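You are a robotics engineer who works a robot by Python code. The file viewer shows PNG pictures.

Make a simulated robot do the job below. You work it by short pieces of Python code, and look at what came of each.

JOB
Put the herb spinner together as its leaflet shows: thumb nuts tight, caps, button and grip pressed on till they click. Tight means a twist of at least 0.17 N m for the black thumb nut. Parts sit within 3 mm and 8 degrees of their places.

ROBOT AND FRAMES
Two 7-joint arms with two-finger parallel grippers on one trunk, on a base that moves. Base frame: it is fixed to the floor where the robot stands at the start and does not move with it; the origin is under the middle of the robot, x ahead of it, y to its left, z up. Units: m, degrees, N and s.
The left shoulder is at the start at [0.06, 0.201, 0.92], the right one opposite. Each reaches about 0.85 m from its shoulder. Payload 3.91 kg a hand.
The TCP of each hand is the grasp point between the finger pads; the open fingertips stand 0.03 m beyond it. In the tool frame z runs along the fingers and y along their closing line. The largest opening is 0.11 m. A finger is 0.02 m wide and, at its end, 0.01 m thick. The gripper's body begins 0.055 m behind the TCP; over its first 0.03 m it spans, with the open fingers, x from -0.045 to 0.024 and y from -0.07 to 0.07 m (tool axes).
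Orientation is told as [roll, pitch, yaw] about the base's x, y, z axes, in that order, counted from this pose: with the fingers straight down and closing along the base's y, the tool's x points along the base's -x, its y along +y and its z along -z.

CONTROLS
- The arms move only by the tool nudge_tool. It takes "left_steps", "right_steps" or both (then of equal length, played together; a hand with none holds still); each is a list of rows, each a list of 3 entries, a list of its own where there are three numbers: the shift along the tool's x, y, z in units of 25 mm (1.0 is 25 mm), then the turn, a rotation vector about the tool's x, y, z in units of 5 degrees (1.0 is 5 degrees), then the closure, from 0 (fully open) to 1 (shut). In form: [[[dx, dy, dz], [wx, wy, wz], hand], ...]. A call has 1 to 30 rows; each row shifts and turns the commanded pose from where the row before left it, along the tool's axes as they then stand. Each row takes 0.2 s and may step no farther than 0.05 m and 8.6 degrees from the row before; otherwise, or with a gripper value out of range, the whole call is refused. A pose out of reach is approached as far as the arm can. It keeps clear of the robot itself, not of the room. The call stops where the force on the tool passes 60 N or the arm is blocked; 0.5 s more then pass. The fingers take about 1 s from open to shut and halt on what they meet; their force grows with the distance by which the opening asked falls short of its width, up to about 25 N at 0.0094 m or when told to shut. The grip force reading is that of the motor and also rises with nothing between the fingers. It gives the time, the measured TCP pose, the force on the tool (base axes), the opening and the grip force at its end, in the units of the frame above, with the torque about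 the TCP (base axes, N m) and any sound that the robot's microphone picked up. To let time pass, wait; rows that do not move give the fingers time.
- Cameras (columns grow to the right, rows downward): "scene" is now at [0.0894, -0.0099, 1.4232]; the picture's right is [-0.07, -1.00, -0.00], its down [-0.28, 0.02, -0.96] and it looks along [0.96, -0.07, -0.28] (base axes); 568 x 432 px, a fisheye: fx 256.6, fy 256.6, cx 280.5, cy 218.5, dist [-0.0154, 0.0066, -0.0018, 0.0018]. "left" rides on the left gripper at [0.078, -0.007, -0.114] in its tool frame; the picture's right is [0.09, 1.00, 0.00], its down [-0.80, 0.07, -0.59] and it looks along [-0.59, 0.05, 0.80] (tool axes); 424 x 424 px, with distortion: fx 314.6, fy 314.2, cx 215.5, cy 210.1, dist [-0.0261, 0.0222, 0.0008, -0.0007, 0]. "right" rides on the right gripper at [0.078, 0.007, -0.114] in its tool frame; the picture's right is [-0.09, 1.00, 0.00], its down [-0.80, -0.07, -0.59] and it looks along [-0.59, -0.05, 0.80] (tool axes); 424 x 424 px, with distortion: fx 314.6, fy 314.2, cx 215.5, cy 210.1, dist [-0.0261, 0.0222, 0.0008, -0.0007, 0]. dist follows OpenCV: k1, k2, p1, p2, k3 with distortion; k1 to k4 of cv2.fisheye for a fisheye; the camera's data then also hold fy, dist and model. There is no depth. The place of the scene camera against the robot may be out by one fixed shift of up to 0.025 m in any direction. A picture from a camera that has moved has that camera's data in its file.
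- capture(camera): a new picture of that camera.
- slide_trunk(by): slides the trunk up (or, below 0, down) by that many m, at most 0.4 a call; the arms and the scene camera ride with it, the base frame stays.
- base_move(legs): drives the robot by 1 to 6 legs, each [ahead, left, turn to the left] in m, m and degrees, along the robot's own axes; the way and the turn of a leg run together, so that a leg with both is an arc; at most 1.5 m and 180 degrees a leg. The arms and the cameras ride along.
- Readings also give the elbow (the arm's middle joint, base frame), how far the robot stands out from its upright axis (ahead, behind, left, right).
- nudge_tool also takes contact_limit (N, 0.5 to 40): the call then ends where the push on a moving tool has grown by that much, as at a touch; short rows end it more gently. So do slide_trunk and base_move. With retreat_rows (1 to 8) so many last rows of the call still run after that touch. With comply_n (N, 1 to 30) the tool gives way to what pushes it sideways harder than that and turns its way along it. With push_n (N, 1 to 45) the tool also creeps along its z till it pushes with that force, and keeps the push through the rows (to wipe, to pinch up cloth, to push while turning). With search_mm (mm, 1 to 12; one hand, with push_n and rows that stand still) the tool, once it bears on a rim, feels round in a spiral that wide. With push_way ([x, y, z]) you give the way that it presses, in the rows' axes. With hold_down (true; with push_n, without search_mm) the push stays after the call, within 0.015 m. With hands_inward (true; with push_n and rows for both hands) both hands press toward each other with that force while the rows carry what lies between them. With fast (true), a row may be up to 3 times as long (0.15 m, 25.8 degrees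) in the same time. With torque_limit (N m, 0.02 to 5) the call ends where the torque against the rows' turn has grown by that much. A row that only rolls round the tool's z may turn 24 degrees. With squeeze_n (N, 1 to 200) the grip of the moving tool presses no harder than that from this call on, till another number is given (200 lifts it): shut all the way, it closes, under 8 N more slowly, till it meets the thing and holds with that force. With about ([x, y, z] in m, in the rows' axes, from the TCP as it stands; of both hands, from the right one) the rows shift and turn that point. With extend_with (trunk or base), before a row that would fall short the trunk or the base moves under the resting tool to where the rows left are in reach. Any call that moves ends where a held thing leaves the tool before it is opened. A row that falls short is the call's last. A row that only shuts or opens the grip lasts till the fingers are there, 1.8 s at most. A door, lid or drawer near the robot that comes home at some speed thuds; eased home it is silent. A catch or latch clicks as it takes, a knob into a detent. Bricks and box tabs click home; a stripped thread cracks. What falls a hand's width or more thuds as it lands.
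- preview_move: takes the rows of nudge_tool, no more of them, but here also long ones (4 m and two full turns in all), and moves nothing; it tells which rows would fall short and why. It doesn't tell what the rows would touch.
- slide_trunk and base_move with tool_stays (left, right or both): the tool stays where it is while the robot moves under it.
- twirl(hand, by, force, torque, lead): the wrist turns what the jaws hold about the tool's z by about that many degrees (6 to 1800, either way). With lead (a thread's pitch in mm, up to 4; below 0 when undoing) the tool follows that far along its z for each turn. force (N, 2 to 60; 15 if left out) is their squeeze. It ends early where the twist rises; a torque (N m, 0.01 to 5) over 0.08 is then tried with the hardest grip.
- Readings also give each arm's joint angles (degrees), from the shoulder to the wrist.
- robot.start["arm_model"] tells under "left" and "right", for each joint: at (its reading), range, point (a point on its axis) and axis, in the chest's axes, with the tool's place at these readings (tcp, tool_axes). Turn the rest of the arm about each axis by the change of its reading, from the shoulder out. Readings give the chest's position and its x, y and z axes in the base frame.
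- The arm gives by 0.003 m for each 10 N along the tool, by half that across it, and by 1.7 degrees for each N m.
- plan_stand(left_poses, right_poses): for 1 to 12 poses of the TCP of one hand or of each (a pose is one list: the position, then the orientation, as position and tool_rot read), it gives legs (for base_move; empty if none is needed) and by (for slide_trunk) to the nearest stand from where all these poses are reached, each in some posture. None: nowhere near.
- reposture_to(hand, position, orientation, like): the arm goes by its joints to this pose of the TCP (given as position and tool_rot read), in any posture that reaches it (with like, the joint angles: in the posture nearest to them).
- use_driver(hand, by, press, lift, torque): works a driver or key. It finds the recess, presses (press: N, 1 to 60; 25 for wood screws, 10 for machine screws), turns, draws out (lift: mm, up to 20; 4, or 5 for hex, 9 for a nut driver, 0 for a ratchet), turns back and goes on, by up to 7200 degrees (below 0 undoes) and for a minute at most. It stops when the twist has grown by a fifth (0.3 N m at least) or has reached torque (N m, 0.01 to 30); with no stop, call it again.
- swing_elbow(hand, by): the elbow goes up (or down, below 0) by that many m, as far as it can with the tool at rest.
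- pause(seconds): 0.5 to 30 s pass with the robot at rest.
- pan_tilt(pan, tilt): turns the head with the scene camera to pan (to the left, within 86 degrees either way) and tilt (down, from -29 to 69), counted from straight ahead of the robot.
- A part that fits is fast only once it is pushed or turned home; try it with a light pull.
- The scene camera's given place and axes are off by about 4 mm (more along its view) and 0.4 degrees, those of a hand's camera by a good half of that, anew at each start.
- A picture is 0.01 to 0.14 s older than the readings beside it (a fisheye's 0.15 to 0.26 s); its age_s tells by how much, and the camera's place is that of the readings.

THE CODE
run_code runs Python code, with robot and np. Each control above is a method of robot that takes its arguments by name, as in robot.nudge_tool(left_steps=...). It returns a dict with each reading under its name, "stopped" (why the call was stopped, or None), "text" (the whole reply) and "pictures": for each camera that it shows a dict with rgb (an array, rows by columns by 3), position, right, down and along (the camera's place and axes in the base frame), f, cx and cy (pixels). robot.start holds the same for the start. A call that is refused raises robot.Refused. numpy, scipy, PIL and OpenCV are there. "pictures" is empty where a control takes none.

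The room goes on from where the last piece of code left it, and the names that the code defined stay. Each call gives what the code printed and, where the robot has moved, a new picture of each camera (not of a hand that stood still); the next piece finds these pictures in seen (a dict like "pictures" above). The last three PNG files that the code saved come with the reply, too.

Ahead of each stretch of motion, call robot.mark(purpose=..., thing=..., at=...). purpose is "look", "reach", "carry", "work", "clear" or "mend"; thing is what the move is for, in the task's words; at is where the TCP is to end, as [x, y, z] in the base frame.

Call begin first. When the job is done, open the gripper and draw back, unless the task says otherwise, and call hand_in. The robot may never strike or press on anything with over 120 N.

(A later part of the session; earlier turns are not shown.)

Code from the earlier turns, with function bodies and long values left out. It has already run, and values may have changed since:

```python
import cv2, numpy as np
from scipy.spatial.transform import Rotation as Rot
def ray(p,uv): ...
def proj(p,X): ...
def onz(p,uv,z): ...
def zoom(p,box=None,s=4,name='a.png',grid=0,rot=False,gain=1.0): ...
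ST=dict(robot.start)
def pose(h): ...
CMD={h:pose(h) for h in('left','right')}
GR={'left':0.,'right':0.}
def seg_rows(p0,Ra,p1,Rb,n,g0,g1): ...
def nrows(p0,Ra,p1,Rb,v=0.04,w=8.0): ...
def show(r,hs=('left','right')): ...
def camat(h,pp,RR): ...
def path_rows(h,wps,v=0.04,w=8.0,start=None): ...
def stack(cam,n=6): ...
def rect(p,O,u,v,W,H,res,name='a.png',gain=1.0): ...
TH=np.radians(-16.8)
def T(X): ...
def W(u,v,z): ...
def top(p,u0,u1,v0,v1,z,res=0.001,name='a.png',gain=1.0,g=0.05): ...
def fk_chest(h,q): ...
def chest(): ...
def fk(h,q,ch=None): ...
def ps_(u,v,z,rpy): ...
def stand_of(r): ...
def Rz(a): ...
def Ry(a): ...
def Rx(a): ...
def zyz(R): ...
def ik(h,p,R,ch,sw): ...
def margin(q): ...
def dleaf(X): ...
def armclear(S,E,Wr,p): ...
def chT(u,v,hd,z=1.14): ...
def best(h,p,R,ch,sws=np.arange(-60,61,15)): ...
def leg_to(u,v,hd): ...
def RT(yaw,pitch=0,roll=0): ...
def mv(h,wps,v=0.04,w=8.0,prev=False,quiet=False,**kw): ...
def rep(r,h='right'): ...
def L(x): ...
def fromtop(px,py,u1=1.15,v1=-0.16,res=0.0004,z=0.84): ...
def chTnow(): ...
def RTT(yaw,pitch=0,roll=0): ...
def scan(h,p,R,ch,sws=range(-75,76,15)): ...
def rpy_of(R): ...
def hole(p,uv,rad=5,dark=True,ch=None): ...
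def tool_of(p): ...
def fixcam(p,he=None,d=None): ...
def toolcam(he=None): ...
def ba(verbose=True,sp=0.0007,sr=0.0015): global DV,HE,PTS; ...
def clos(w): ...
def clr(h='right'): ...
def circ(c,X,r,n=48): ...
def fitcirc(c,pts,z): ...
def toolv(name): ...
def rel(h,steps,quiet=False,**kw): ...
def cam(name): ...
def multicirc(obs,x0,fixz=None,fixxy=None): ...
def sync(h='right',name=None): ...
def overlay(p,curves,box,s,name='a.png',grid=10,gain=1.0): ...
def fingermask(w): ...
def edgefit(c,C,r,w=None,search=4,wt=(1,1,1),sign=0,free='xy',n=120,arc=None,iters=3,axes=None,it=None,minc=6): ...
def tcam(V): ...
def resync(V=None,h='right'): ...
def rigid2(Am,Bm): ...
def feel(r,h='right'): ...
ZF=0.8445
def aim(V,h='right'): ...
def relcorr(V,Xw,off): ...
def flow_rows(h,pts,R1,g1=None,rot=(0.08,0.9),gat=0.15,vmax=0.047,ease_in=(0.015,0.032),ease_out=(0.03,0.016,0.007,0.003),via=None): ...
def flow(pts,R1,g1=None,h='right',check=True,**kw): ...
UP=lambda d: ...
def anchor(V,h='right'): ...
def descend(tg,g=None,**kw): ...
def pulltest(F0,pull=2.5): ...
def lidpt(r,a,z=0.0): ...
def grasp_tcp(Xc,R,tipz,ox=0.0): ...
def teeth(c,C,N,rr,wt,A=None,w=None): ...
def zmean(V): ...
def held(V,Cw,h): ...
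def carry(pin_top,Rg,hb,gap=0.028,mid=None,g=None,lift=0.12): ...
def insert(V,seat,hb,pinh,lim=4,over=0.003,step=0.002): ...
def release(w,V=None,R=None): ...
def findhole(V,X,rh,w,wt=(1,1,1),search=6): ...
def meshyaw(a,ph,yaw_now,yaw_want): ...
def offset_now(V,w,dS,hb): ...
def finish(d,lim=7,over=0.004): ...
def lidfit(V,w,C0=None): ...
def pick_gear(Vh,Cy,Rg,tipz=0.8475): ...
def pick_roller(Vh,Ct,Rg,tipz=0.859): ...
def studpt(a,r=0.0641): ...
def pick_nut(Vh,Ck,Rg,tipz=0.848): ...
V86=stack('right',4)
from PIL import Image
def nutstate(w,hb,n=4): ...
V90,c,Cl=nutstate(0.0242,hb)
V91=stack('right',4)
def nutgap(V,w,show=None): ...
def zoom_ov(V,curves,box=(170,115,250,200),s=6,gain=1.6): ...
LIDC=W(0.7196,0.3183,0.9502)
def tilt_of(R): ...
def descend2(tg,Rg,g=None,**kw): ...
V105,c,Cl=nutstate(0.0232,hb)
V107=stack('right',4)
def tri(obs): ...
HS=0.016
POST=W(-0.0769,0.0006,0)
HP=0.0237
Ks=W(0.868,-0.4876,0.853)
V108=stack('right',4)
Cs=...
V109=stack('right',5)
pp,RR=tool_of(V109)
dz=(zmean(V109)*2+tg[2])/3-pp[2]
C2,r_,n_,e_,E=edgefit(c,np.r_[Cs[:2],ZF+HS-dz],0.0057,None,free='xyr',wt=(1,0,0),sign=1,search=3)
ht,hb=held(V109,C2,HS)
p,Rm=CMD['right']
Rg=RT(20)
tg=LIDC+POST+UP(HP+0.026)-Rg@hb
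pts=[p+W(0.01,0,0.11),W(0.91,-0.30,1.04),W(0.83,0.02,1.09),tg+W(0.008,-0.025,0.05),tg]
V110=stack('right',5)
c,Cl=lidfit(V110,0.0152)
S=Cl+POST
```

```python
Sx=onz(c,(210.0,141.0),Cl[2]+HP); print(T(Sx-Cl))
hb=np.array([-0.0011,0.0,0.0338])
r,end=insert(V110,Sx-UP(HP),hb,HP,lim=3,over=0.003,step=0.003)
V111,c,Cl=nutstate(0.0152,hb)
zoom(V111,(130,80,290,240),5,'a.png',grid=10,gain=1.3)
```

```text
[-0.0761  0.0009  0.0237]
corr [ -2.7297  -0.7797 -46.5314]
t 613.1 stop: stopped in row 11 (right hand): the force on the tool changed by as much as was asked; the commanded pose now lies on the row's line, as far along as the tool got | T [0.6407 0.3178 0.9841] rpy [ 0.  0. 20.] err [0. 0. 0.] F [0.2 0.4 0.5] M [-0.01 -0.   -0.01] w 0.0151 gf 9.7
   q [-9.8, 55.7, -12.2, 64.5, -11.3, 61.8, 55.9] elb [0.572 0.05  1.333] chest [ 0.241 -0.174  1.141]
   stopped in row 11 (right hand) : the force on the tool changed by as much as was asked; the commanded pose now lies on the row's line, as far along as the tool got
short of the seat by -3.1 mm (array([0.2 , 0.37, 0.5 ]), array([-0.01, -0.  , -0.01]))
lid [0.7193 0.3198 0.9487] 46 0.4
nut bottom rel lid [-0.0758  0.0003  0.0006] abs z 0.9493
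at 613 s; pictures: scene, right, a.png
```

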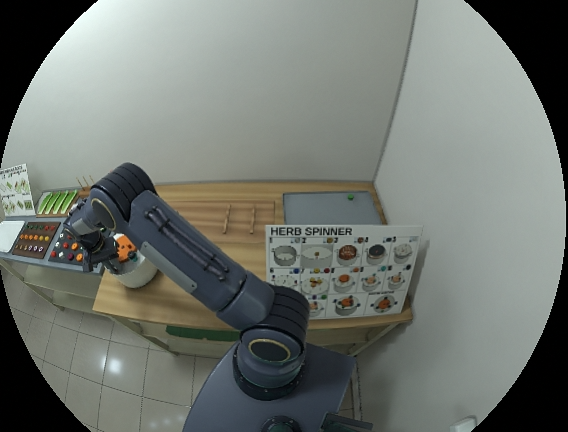

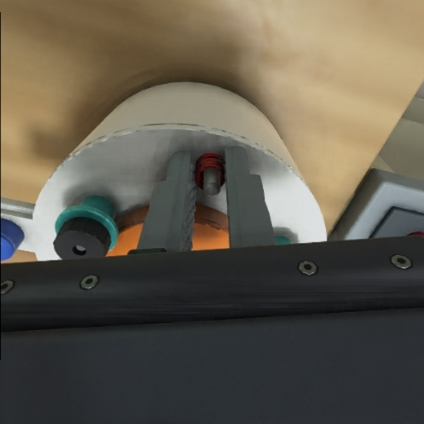

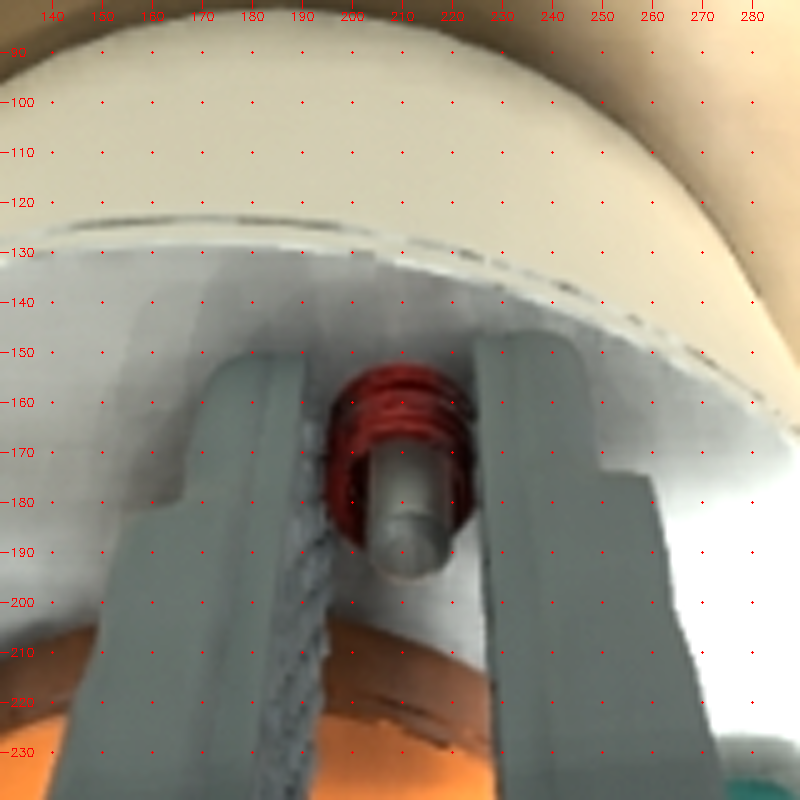

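```python
for z in (0.868,0.872,0.876,0.880,0.884):
    out=[]
    for Vx,uv in ((V108,(154.5,24.5)),(V109,(131.5,31))):
        c_=fixcam(Vx); C_,r_,n_,e_,E=edgefit(c_,onz(c_,uv,z),0.0115,None,free='xyr',wt=(1,-2,1),sign=-1,search=7,arc=lambda E:(E[:,1]-uv[1])-0.6*(E[:,0]-uv[0])>-5); out.append((T(C_),round(r_,5),n_,e_))
    print(z,out)
ims=[zoom(V108,(110,0,200,80),6,None,10,gain=1.4),zoom(V109,(90,0,180,80),6,None,10,gain=1.4)]
Image.fromarray(np.hstack(ims)).save('a.png')
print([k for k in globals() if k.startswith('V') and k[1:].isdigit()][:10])
```

```text
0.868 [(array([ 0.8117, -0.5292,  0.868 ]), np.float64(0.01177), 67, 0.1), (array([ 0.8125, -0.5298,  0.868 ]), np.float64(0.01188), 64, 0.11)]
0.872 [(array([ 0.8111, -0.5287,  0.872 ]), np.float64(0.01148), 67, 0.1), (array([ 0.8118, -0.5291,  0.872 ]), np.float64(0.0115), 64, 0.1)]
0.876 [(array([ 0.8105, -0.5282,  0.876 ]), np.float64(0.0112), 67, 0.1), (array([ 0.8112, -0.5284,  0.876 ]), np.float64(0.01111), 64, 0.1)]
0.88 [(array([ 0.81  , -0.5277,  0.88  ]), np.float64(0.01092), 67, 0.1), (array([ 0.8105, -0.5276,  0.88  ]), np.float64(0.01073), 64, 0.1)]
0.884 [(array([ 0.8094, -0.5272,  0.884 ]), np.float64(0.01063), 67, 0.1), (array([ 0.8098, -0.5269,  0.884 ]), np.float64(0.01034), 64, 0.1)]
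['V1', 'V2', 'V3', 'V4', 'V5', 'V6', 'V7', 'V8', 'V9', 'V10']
at 613 s; pictures: a.png
```

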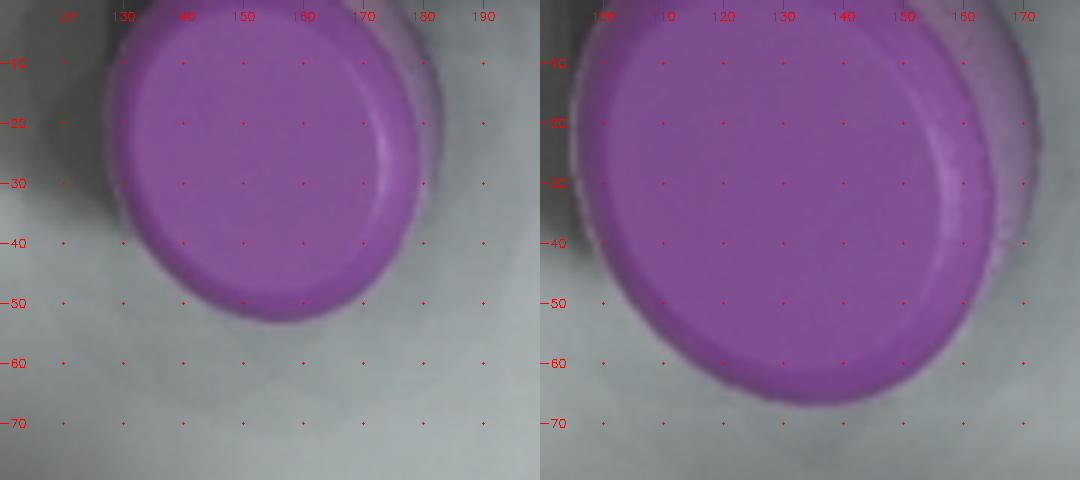

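```python
c_=fixcam(V108)
for uv in ((235,2),(330,24),(420,47)): print('rim top',T(onz(c_,uv,0.855)))
for uv in ((2,10),(20,130),(40,255)): print('right rim top',T(onz(c_,uv,0.855)))
```

```text
rim top [ 0.7939 -0.4948  0.855 ]
rim top [ 0.7903 -0.4464  0.855 ]
rim top [ 0.7875 -0.3963  0.855 ]
right rim top [ 0.8261 -0.6019  0.855 ]
right rim top [ 0.8879 -0.5996  0.855 ]
right rim top [ 0.9935 -0.5944  0.855 ]
at 613 s; pictures: none, as the robot has not moved
```

```python
for pitch,yaw in ((0,-65),):
    scan('right',(0.8113,-0.529,0.890),Rz(-TH)@RT(yaw,pitch),chTnow(),range(-30,16,10))
print('k3 for comparison'); scan('right',(0.835,-0.424,0.879),Rz(-TH)@RT(50),chTnow(),(-13,))
Vs=stack('scene',3); zoom(Vs,(255,215,435,330),6,'a.png')
```

```text
sw -30 [ 90.  42. -34.  81.  41.  49.  -4.] clear 0.088 E [ 0.73 -0.31  1.3 ]
  sw -30 [-90. -42. 146.  81.  41.  49.  -4.] clear 0.088 E [ 0.73 -0.31  1.3 ]
  sw -20 [ 98.  40. -20.  81.  29.  46.   3.] clear 0.086 E [ 0.71 -0.33  1.31]
  sw -10 [108.  38.  -4.  81.  15.  43.  12.] clear 0.083 E [ 0.68 -0.36  1.32]
  sw 0 [118.  39.  11.  81.  -0.  42.  22.] clear 0.079 E [ 0.66 -0.39  1.33]
  sw 10 [127.  41.  26.  81. -15.  43.  32.] clear 0.075 E [ 0.63 -0.41  1.32]
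k3 for comparison
  sw -13 [ 87.  35. -17.  92.  22.  36. -97.] clear 0.102 E [ 0.71 -0.29  1.34]
at 613 s; pictures: a.png
```

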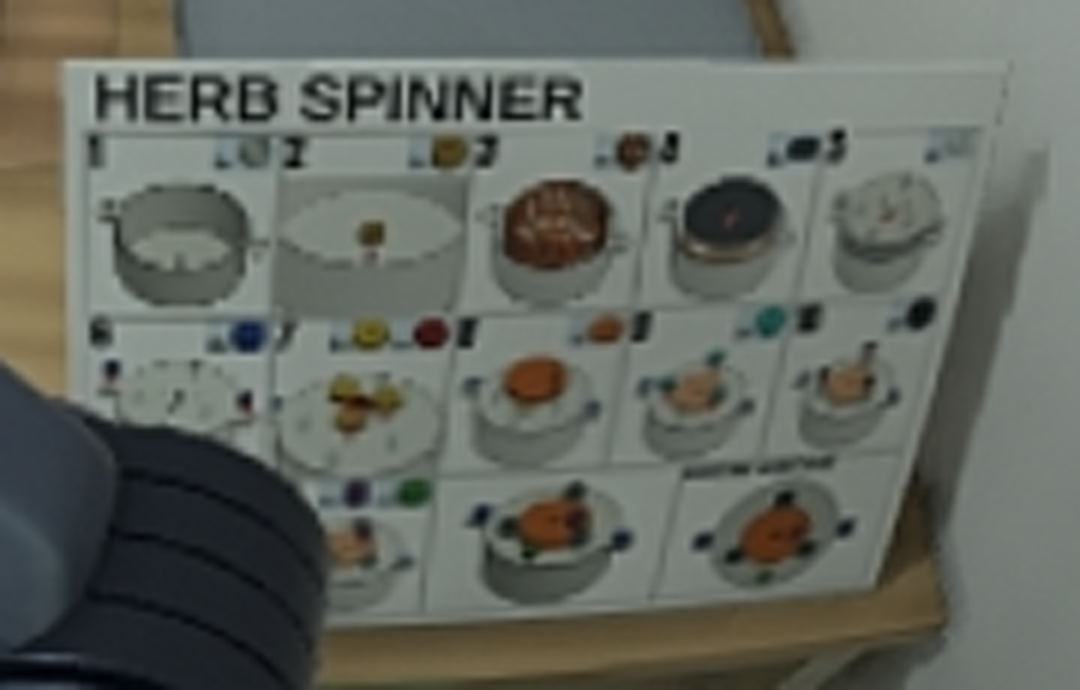

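```python
robot.mark(purpose='clear',thing='red spring',at=L(pose('right')[0]+UP(0.05)))
V112=release(0.036); print(tilt_of(tool_of(V112)[1]))
Kg=W(0.8113,-0.529,0.866); Rg=RT(-62); tg=grasp_tcp(Kg,Rg,0.860,-0.0005); p=CMD['right'][0]
pts=[p+UP(0.11),W(0.83,0.0,1.09),W(0.91,-0.33,1.04),tg+W(0.03,0.005,0.11),tg+UP(0.042)]
robot.mark(purpose='reach',thing='purple grip',at=L(tg))
r=flow(pts,Rg,clos(0.036),rot=(0.12,0.8))
V113=stack('right',4); c=fixcam(V113); print(tilt_of(tool_of(V113)[1]),T(tool_of(V113)[0]))
overlay(V113,[circ(c,np.r_[Kg[:2],0.873],0.0115),circ(c,np.r_[Kg[:2],ZF],0.0115)],(0,0,424,300),2.5,'a.png',grid=0,gain=1.3)
zoom(V112,(130,80,290,240),5,'b.png',grid=10,gain=1.3)
```

```text
[-0.1  -0.02 19.96]
t 620.5 stop: None | T [ 0.8069 -0.5283  0.9342] rpy [  0.    0.1 -62.1] err [-4.1  0.2  2.2] F [ 0.2 -0.1 -0.2] M [0.04 0.01 0.  ] w 0.0359 gf 0.0
   q [88.1, 36.4, -36.7, 83.3, 37.9, 52.9, -5.9] elb [ 0.715 -0.296  1.328] chest [ 0.242 -0.177  1.141]
   leaflet clearance 0.091 swivel -29 reach 0.486
[ -0.08   0.14 -62.02] [ 0.8066 -0.5277  0.9336]
at 621 s; pictures: scene, right, a.png, b.png
```

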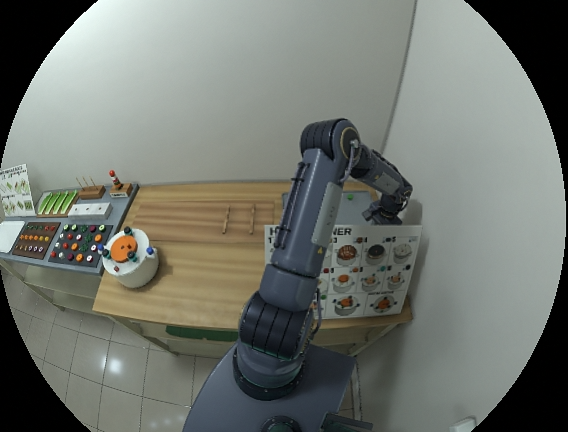

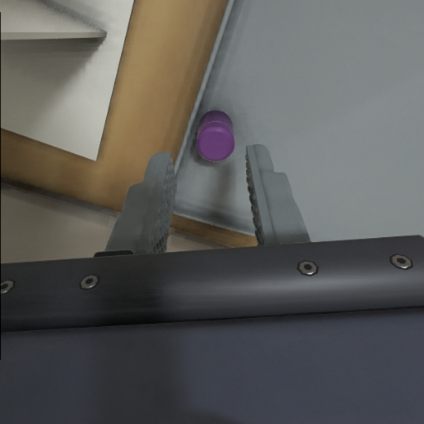

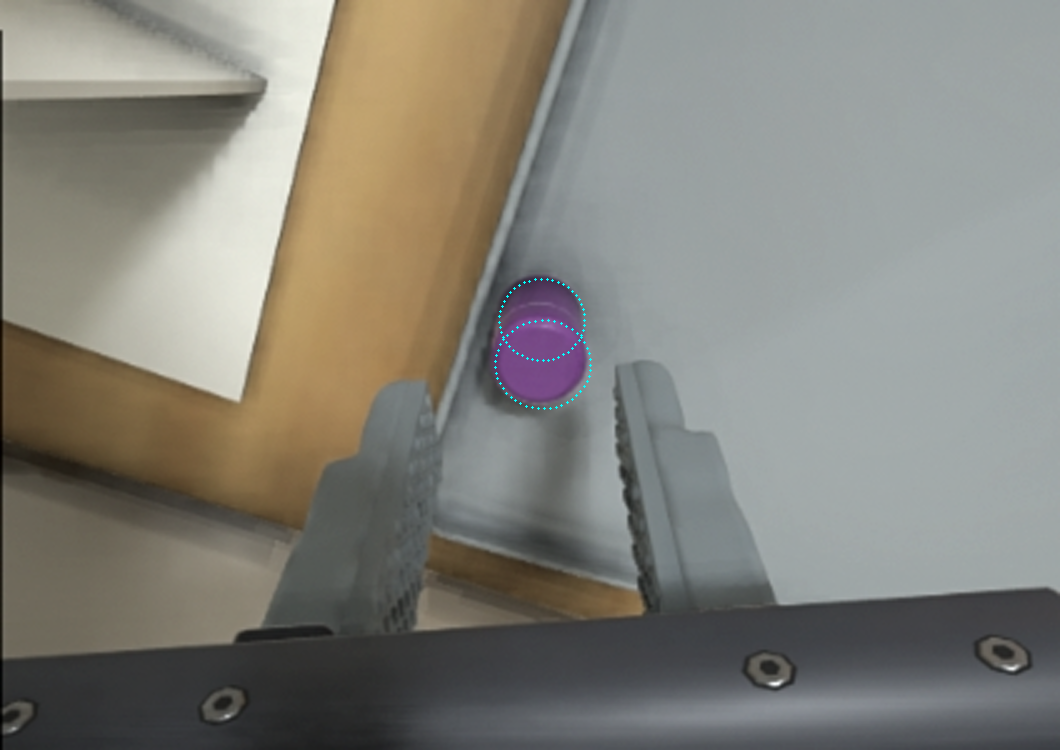

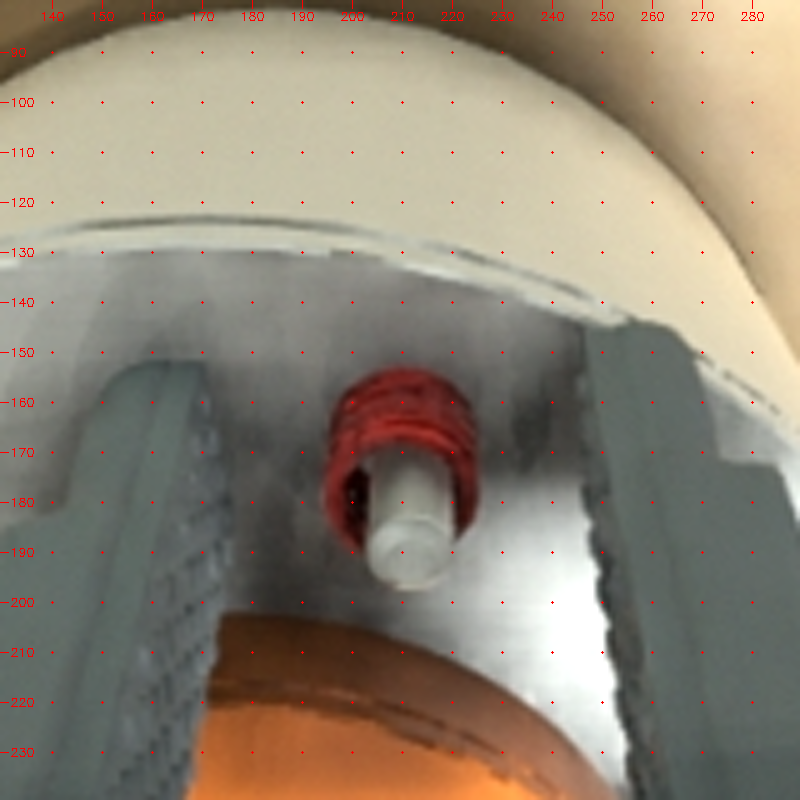

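```python
print('strut foot',T(onz(c,(106,34),0.840)),'base corner',T(onz(c,(97,160),0.840)))
uvt=(215.5,144.5)
Cg,rg,n_,e_,E=edgefit(c,onz(c,uvt,0.873),0.0113,0.036,free='xyr',wt=(1,-2,1),sign=-1,search=3,arc=lambda E:E[:,1]>143); print(T(Cg),rg,n_,e_)
Cb,rb,n2,e2,E2=edgefit(c,np.r_[Cg[:2],ZF],0.0115,0.036,free='xy',wt=(1,-2,1),sign=-1,search=3,arc=lambda E:E[:,1]<122); print(T(Cb),rb,n2,e2)
obs=[(c['position'],ray(c,proj(c,Cg)))]
for Vx,P in ((V108,W(0.8111,-0.5287,0.872)),(V109,W(0.8118,-0.5291,0.872))):
    c_=fixcam(Vx); obs.append((c_['position'],P-c_['position']))
X,e=tri(obs); print(T(X),e)
overlay(V113,[circ(c,Cg,rg),E,E2],(180,95,250,175),10,'a.png',gain=1.6)
```

```text
strut foot [ 0.7303 -0.5027  0.84  ] base corner [ 0.7407 -0.5873  0.84  ]
[ 0.81  -0.528  0.873] 0.011267322396529155 61 0.1
[ 0.8102 -0.5288  0.8445] 0.0115 37 0.11
[ 0.8113 -0.5291  0.8705] [np.float64(0.83), np.float64(0.23), np.float64(0.81)]
at 621 s; pictures: a.png
```

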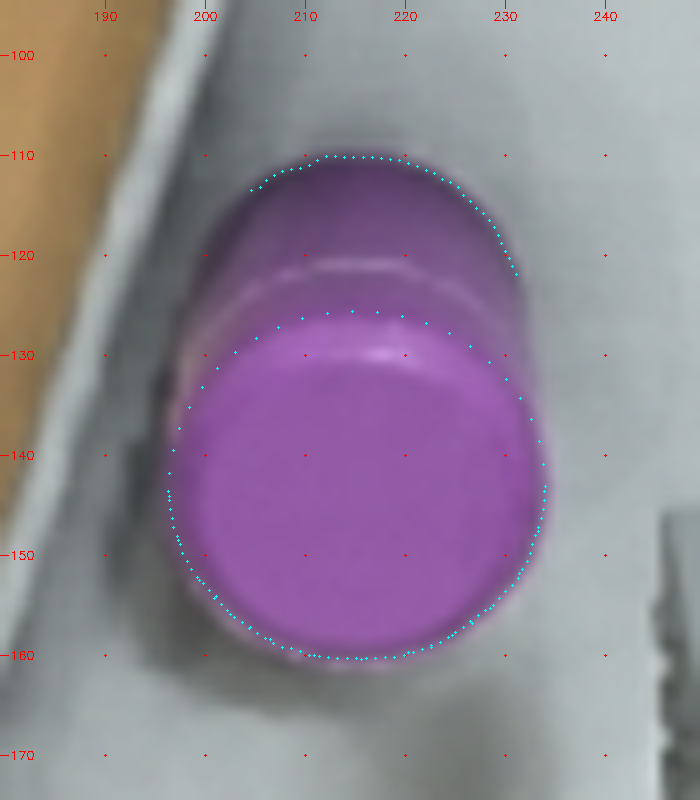

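```python
Cg=W(0.8103,-0.5286,0.8715); HG=0.027
anchor(V113); tg=grasp_tcp(np.r_[Cg[:2],0.866],Rg,0.859,-0.0005); r=descend(tg,None,contact_limit=5); clr()
assert r['stopped'] is None
r=rel('right',[((0,0,0),1,1.0)],squeeze_n=200)
V114=stack('right',5); pp,RR=tool_of(V114); dz=(zmean(V114)*2+tg[2])/3-pp[2]; c=fixcam(V114); w=ST['right_grip_width']; print(T(pp),tilt_of(RR))
C2,r_,n_,e_,E=edgefit(c,np.r_[Cg[:2],ZF+HG-dz],0.0113,w,free='xyr',wt=(1,-2,1),sign=-1,search=4,arc=lambda E:E[:,1]>186); print(T(C2),r_,n_,e_)
ht,hb=held(V114,C2,HG); print(ht,hb)
overlay(V114,[circ(c,C2,r_),circ(c,C2-UP(HG),0.0115)],(170,115,250,215),8,'a.png',gain=1.4)
```

```text
t 623.0 stop: None | T [ 0.8094 -0.5277  0.889 ] rpy [  0.    0.1 -62.2] err [-0.7  0.5  0. ] F [-0.6  0.5  0.1] M [0.   0.03 0.01] w 0.0359 gf 0.1
   q [89.6, 41.8, -34.1, 82.0, 40.8, 48.8, -7.1] elb [ 0.727 -0.308  1.299] chest [ 0.242 -0.177  1.141]
   leaflet clearance 0.087 swivel -30 reach 0.491
t 623.8 stop: None | T [ 0.8093 -0.5278  0.8891] rpy [ -0.1   0.2 -62.2] err [-0.8  0.3  0.1] F [-0.1  0.9  0.2] M [ 0.02 -0.03 -0.01] w 0.0224 gf 24.4
   q [89.6, 41.8, -34.1, 81.9, 40.8, 49.0, -7.0] elb [ 0.727 -0.308  1.299] chest [ 0.242 -0.177  1.141]
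   left_mean force : [0.02, -0.07, 0.06]
   right_mean force : [0.0, -0.18, 0.13]
[ 0.8106 -0.5273  0.8894] [ -0.12   0.2  -62.12]
[ 0.8119 -0.5297  0.8718] 0.010842900696351713 38 0.1
[-0.0027  0.      0.0177] [-0.0028  0.0001  0.0447]
at 624 s; pictures: scene, right, a.png
```

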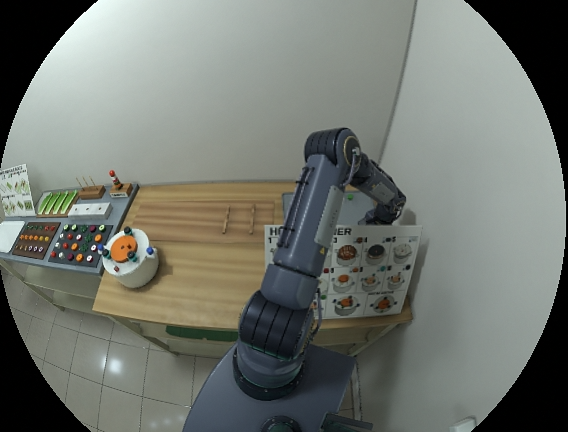

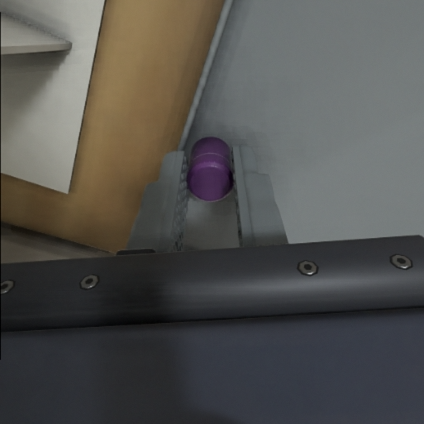

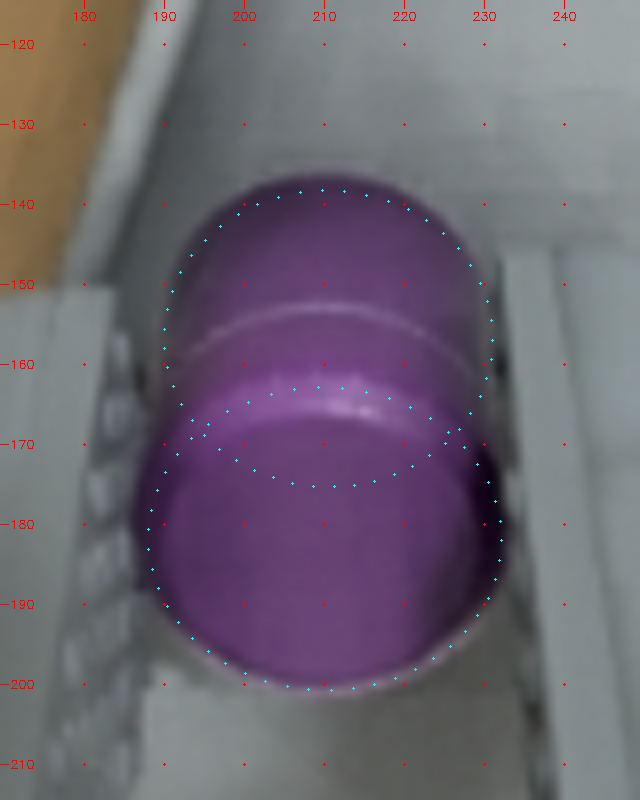

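```python
for rr_ in (0.0114,0.0117):
    Cb,rb,n2,e2,E2=edgefit(c,C2-UP(HG),rr_,None,free='xy',wt=(1,-2,1),sign=-1,search=4,arc=lambda E:E[:,1]<149); print(rr_,RR.T@(Cb-pp),n2,e2)
Cb,rb,n2,e2,E2=edgefit(c,Cb,0.0116,None,free='xyr',wt=(1,-2,1),sign=-1,search=2,arc=lambda E:E[:,1]<152); print(rb,RR.T@(Cb-pp),n2,e2)
# crank pin from earlier pictures
obs=[]
for Vx,w_,uv in ((V90,0.024,(225.5,93.0)),(V91,0.038,(198.6,234.5)),(V86,0.024,(154.0,92.5)),(V105,0.023,(405,86.5)),(V107,0.036,(17.5,167))):
    c_,Cl_=lidfit(Vx,w_); obs.append((c_['position']-Cl_,ray(c_,uv)))
Xp,e=tri(obs); print('crank pin top rel lid',T(Xp),e)
ims=[zoom(V105,(364,50,424,110),7,None,10),zoom(V107,(0,130,60,190),7,None,10),zoom(V86,(124,62,184,122),7,None,10)]
Image.fromarray(np.hstack(ims)).save('a.png')
```

```text
0.0114 [-0.0017 -0.      0.0447] 35 0.1
0.0117 [-0.002  -0.0002  0.0447] 34 0.1
0.011213221696136862 [-0.0015 -0.      0.0447] 37 0.11
lid [0.7194 0.3183 0.9512] 35 0.11
lid [0.719  0.3182 0.9498] 56 0.31
lid [0.7193 0.3193 0.9498] 35 0.14
lid [0.7195 0.3202 0.951 ] 31 0.18
lid [0.7199 0.32   0.9511] 32 0.13
crank pin top rel lid [ 0.0004 -0.0327  0.0365] [np.float64(0.56), np.float64(0.39), np.float64(0.24), np.float64(0.76), np.float64(0.5)]
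at 624 s; pictures: a.png
```

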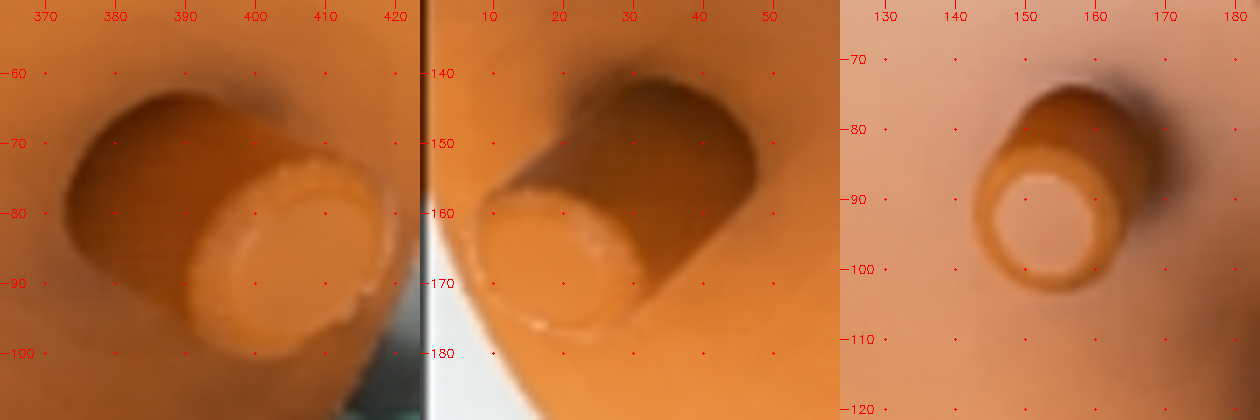

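```python
hb=np.array([-0.0017,0.0,0.0447]); CR=W(0.0004,-0.0327,0); HC=0.037
resync(V114); p,Rm=CMD['right']; CMD['right']=(p,Rm@Rot.from_rotvec(0.4*Rot.from_matrix(Rm.T@RT(-62)).as_rotvec()).as_matrix())
Rg=RT(28); tg=LIDC+CR+UP(HC+0.043)-Rg@hb
pts=[p+W(0.012,0,0.10),W(0.91,-0.36,1.05),W(0.84,0.02,1.11),tg+W(0.008,-0.025,0.035),tg]
robot.mark(purpose='carry',thing='purple grip onto the crank pin',at=L(tg-UP(0.06)))
r=flow(pts,Rg,rot=(0.22,0.9))
V115=stack('right',5); c,Cl=lidfit(V115,0.0224); S=Cl+CR; print(tilt_of(tool_of(V115)[1]))
overlay(V115,[circ(c,S+UP(HC),0.004,24),circ(c,S+UP(0.017),0.006,24)],(170,85,250,215),7,'a.png'); print(proj(c,S+UP(HC)))
```

```text
t 629.8 stop: None | T [0.7204 0.2839 1.0736] rpy [-0.2  0.1 27.7] err [ 1.9 -0.9 -1.3] F [ 0.2 -0.4  0.7] M [-0.01  0.02  0.  ] w 0.0224 gf 25.2
   q [-4.5, 47.0, -12.7, 58.4, -11.4, 74.3, 38.9] elb [0.6   0.005 1.364] chest [ 0.242 -0.174  1.14 ]
   leaflet clearance 0.248 swivel 11 reach 0.568
lid [0.7197 0.3196 0.951 ] 62 0.11
[-0.34  0.08 27.65]
[213.3524 124.973 ]
at 630 s; pictures: scene, right, a.png
```

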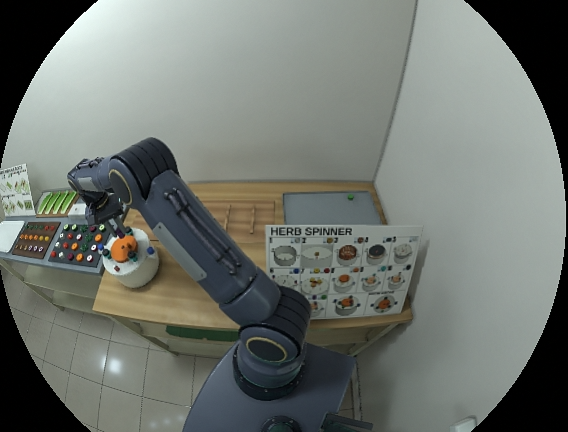

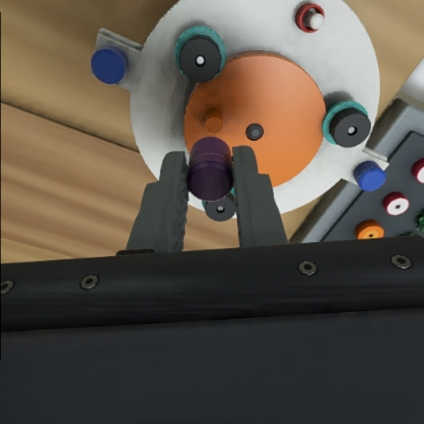

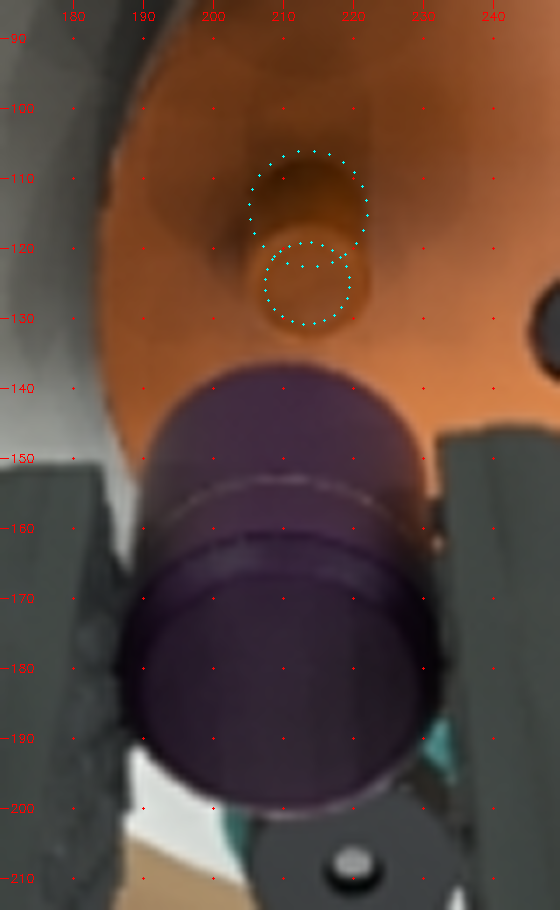

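```python
Sx=onz(c,(213.5,125.4),Cl[2]+HC); print(T(Sx-Cl))
r,end=insert(V115,Sx-UP(0.020),hb,0.020,lim=4,over=0.002,step=0.0025)
V116,c,Cl=nutstate(0.0224,hb)
zoom(V116,(130,80,290,240),5,'a.png',grid=10,gain=1.3)
```

```text
[ 0.0006 -0.0325  0.037 ]
corr [ -2.4484   0.8682 -60.0671]
t 633.8 stop: stopped in row 11 (right hand): the force on the tool changed by as much as was asked; the commanded pose now lies on the row's line, as far along as the tool got | T [0.7179 0.2848 1.0126] rpy [-0.1  0.1 27.7] err [0. 0. 0.] F [0.5 0.7 0. ] M [0.1  0.02 0.  ] w 0.0224 gf 24.7
   q [-2.8, 50.8, -12.8, 62.6, -11.2, 65.9, 39.3] elb [0.607 0.022 1.347] chest [ 0.242 -0.173  1.14 ]
   heard : snap
   stopped in row 11 (right hand) : the force on the tool changed by as much as was asked; the commanded pose now lies on the row's line, as far along as the tool got
short of the seat by -2.2 mm (array([0.53, 0.68, 0.  ]), array([0.1 , 0.02, 0.  ]))
lid [0.7197 0.3184 0.9515] 47 0.2
nut bottom rel lid [ 0.001  -0.033   0.0166] abs z 0.968
at 634 s; pictures: scene, right, a.png
```

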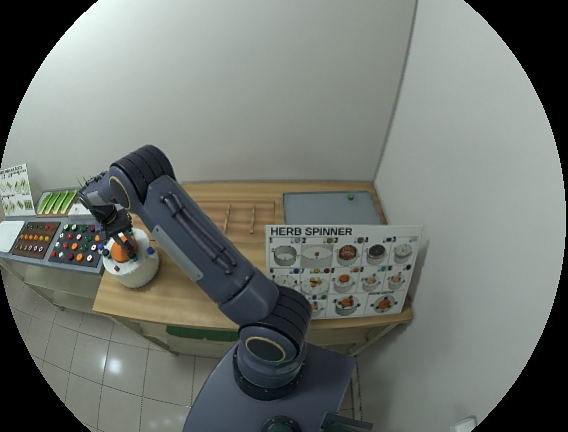

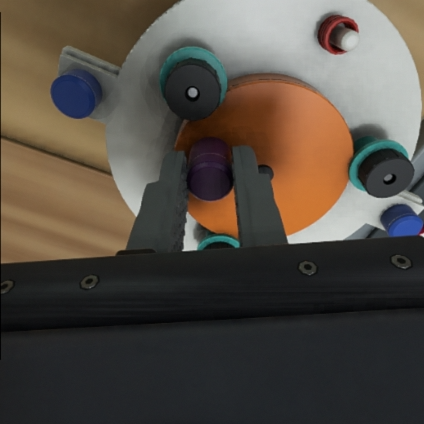

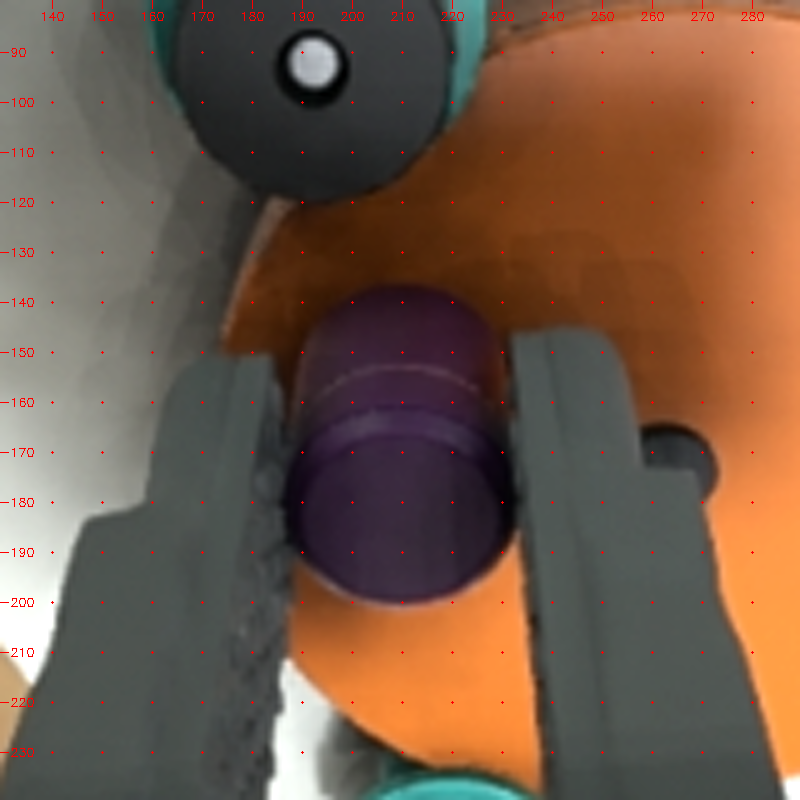

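```python
robot.mark(purpose='work',thing='check the purple grip with a light pull',at=L(pose('right')[0]+UP(0.002)))
r=rel('right',[((0,0,-0.0016),2),((0,0,0),3)]); print(feel(r))
V117,c,Cl=nutstate(0.0224,hb)
```

```text
t 634.9 stop: None | T [0.7175 0.284  1.0128] rpy [-0.2  0.1 27.6] err [-0.4 -0.7 -1.4] F [ 0.9 -0.7 -2.4] M [0.02 0.01 0.01] w 0.0224 gf 24.5
   q [-3.0, 50.8, -12.9, 62.6, -11.2, 66.1, 39.5] elb [0.607 0.022 1.347] chest [ 0.242 -0.173  1.14 ]
   left_mean force : [-0.32, -0.12, -0.35]
   right_mean force : [0.38, 0.25, -1.07]
(array([ 0.29,  0.35, -1.07]), array([0.02, 0.01, 0.01]))
lid [0.7197 0.3206 0.9519] 48 0.19
nut bottom rel lid [ 0.0006 -0.0332  0.0173] abs z 0.9691
at 635 s; pictures: scene
```

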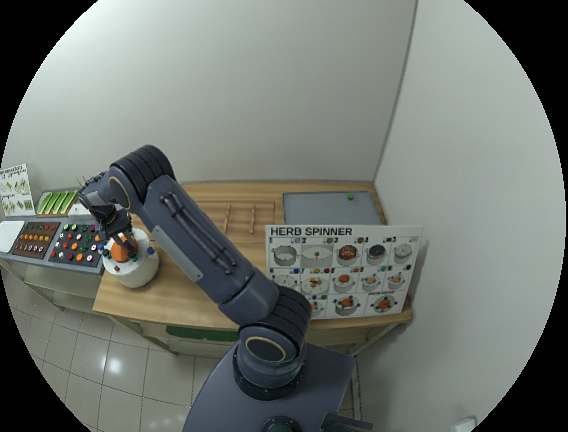

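```python
r=rel('right',[((0,0,-0.001),1),((0,0,0),4)]); print(feel(r))
V118,c,Cl=nutstate(0.0224,hb)
ims=[zoom(Vx,(150,60,300,250),4,None,10,gain=1.5) for Vx in (V116,V118)]
Image.fromarray(np.hstack(ims)).save('a.png')
```

```text
t 636.0 stop: None | T [0.7179 0.284  1.0131] rpy [-0.2  0.1 27.7] err [ 0.  -0.7 -2.1] F [-0.2  0.3 -3.3] M [-0.03  0.02  0.05] w 0.0224 gf 25.2
   q [-2.9, 50.8, -12.8, 62.5, -11.2, 66.2, 39.4] elb [0.607 0.022 1.347] chest [ 0.242 -0.173  1.14 ]
   left_mean force : [0.14, 0.04, 0.26]
   right_mean force : [-0.05, 0.24, -2.98]
(array([-0.12,  0.22, -2.98]), array([-0.03,  0.02,  0.05]))
lid [0.7199 0.3206 0.9521] 47 0.11
nut bottom rel lid [ 0.0007 -0.0331  0.0172] abs z 0.9694
at 636 s; pictures: scene, a.png
```

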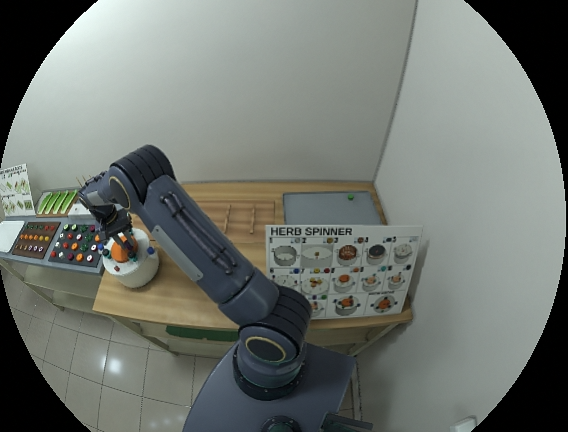

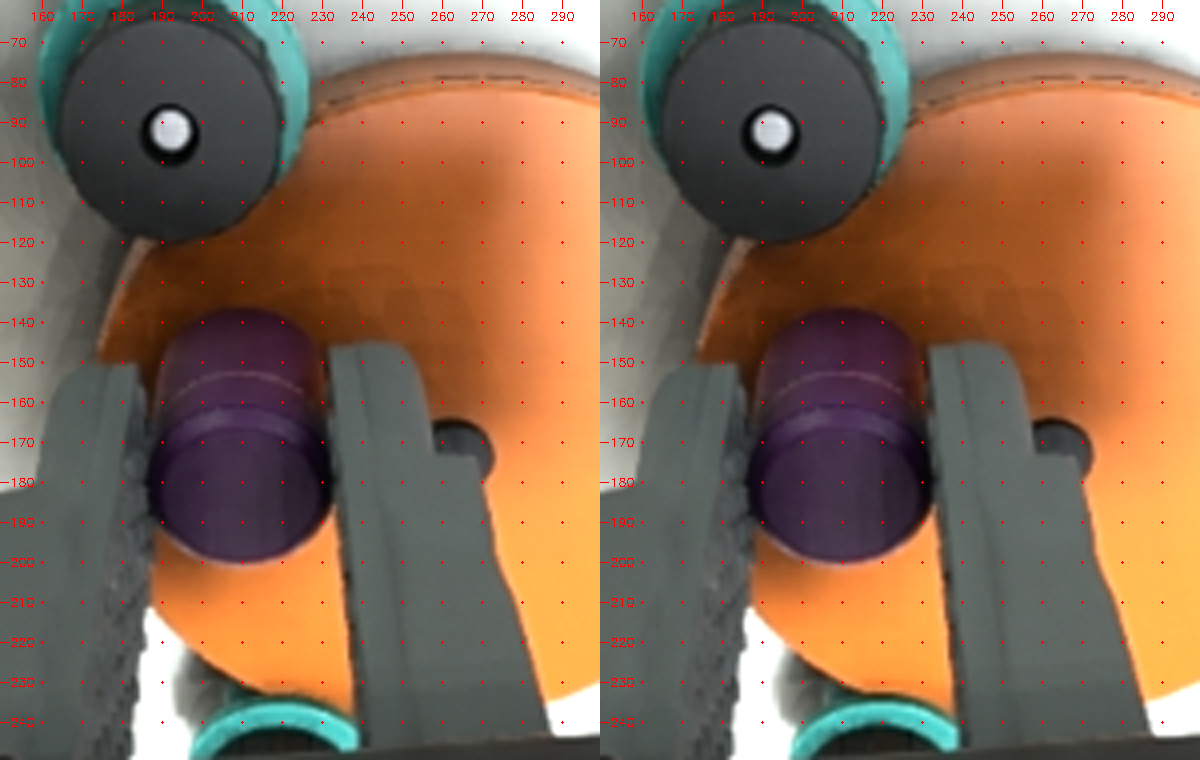

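```python
robot.mark(purpose='clear',thing='purple grip',at=L(pose('right')[0]+UP(0.05)))
V119=release(0.038); print(tilt_of(tool_of(V119)[1])); resync(V119)
Kb=W(1.058,-0.50,0.853); Rg=RT(-27,16); tg=grasp_tcp(Kb,Rg,0.8505,0.0); p=CMD['right'][0]
pts=[p+UP(0.09),W(0.88,-0.02,1.08),W(0.98,-0.36,1.02),tg+W(-0.012,0.008,0.09),tg+UP(0.035)]
robot.mark(purpose='reach',thing='green button',at=L(tg))
r=flow(pts,Rg,clos(0.038),rot=(0.12,0.85))
V120=stack('right',5); c=fixcam(V120); print(tilt_of(tool_of(V120)[1]),tilt_of(Rg),T(tool_of(V120)[0]))
overlay(V120,[circ(c,np.r_[Kb[:2],ZF+0.015],0.0115),circ(c,np.r_[Kb[:2],ZF],0.0115)],(150,90,270,210),7,'a.png',grid=10,gain=1.3)
```

```text
[-0.39  0.14 27.64]
t 643.1 stop: None | T [ 1.0543 -0.495   0.9122] rpy [  0.  -16.1 -26.6] err [ 3.   1.6 -2.1] F [ 0.  -0.8  0.4] M [ 0.01 -0.02  0.01] w 0.0383 gf 0.0
   q [86.6, 56.5, -24.5, 36.8, 26.9, 53.6, -8.7] elb [ 0.758 -0.306  1.219] chest [ 0.242 -0.176  1.14 ]
   leaflet clearance 0.107 swivel -23 reach 0.617
[ -0.02 -16.09 -26.59] [ -0. -16. -27.] [ 1.0556 -0.4957  0.9123]
at 643 s; pictures: scene, right, a.png
```

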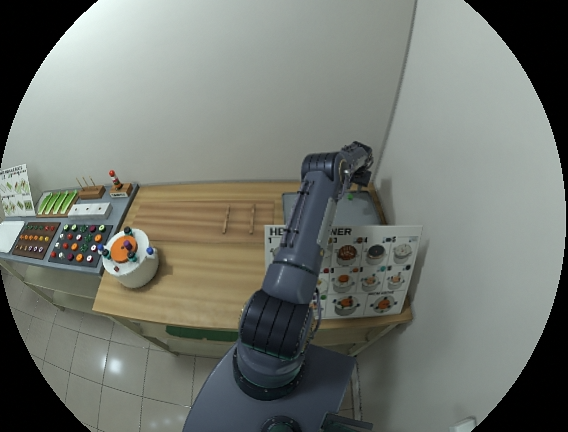

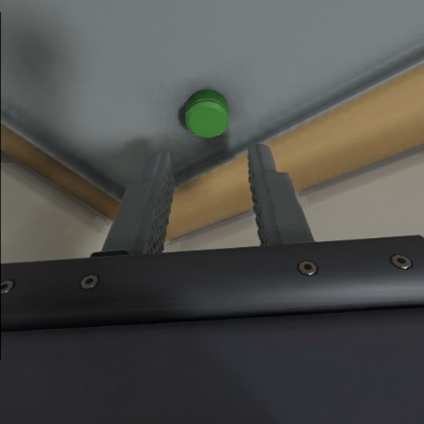

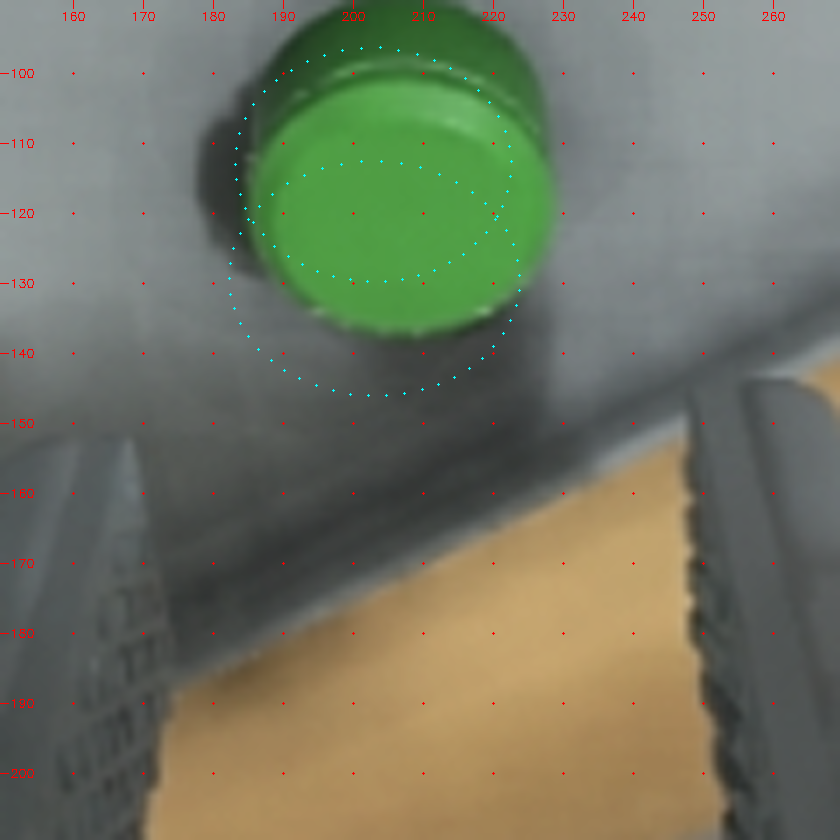

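```python
wt=(-1,2,-1)
Cb,rb,n2,e2,E2=edgefit(c,onz(c,(207,106),ZF),0.0117,None,free='xyr',wt=wt,sign=-1,search=4,arc=lambda E:E[:,1]<104); print('foot',T(Cb),rb,n2,e2)
Cb2,rb2,n2,e2,E2=edgefit(c,Cb,0.0117,None,free='xy',wt=wt,sign=-1,search=2,arc=lambda E:E[:,1]<104); print('foot',T(Cb2),rb2,n2,e2)
for h in (0.010,0.012,0.014):
    Ct,rt,n_,e_,E=edgefit(c,onz(c,(207,119.5),ZF+h),0.0115,None,free='xyr',wt=wt,sign=-1,search=3,arc=lambda E:E[:,1]>117); print(h,T(Ct),rt,n_,e_)
overlay(V120,[circ(c,Cb2,0.0117),circ(c,Ct,rt),E2],(170,80,245,150),10,'a.png',grid=10,gain=1.3)
print('back rim',T(onz(c,(240,157),0.855)),T(onz(c,(180,184),0.855)))
```

```text
foot [ 1.0556 -0.4956  0.8445] 0.01156870151612551 51 0.09
foot [ 1.0557 -0.4957  0.8445] 0.0117 50 0.1
0.01 [ 1.0567 -0.4964  0.8545] 0.012030341733995495 66 0.11
0.012 [ 1.0554 -0.4956  0.8565] 0.011864903620032882 66 0.1
0.014 [ 1.0541 -0.4948  0.8585] 0.011696975013246643 66 0.1
back rim [ 1.091  -0.4938  0.855 ] [ 1.0908 -0.5401  0.855 ]
at 643 s; pictures: a.png
```

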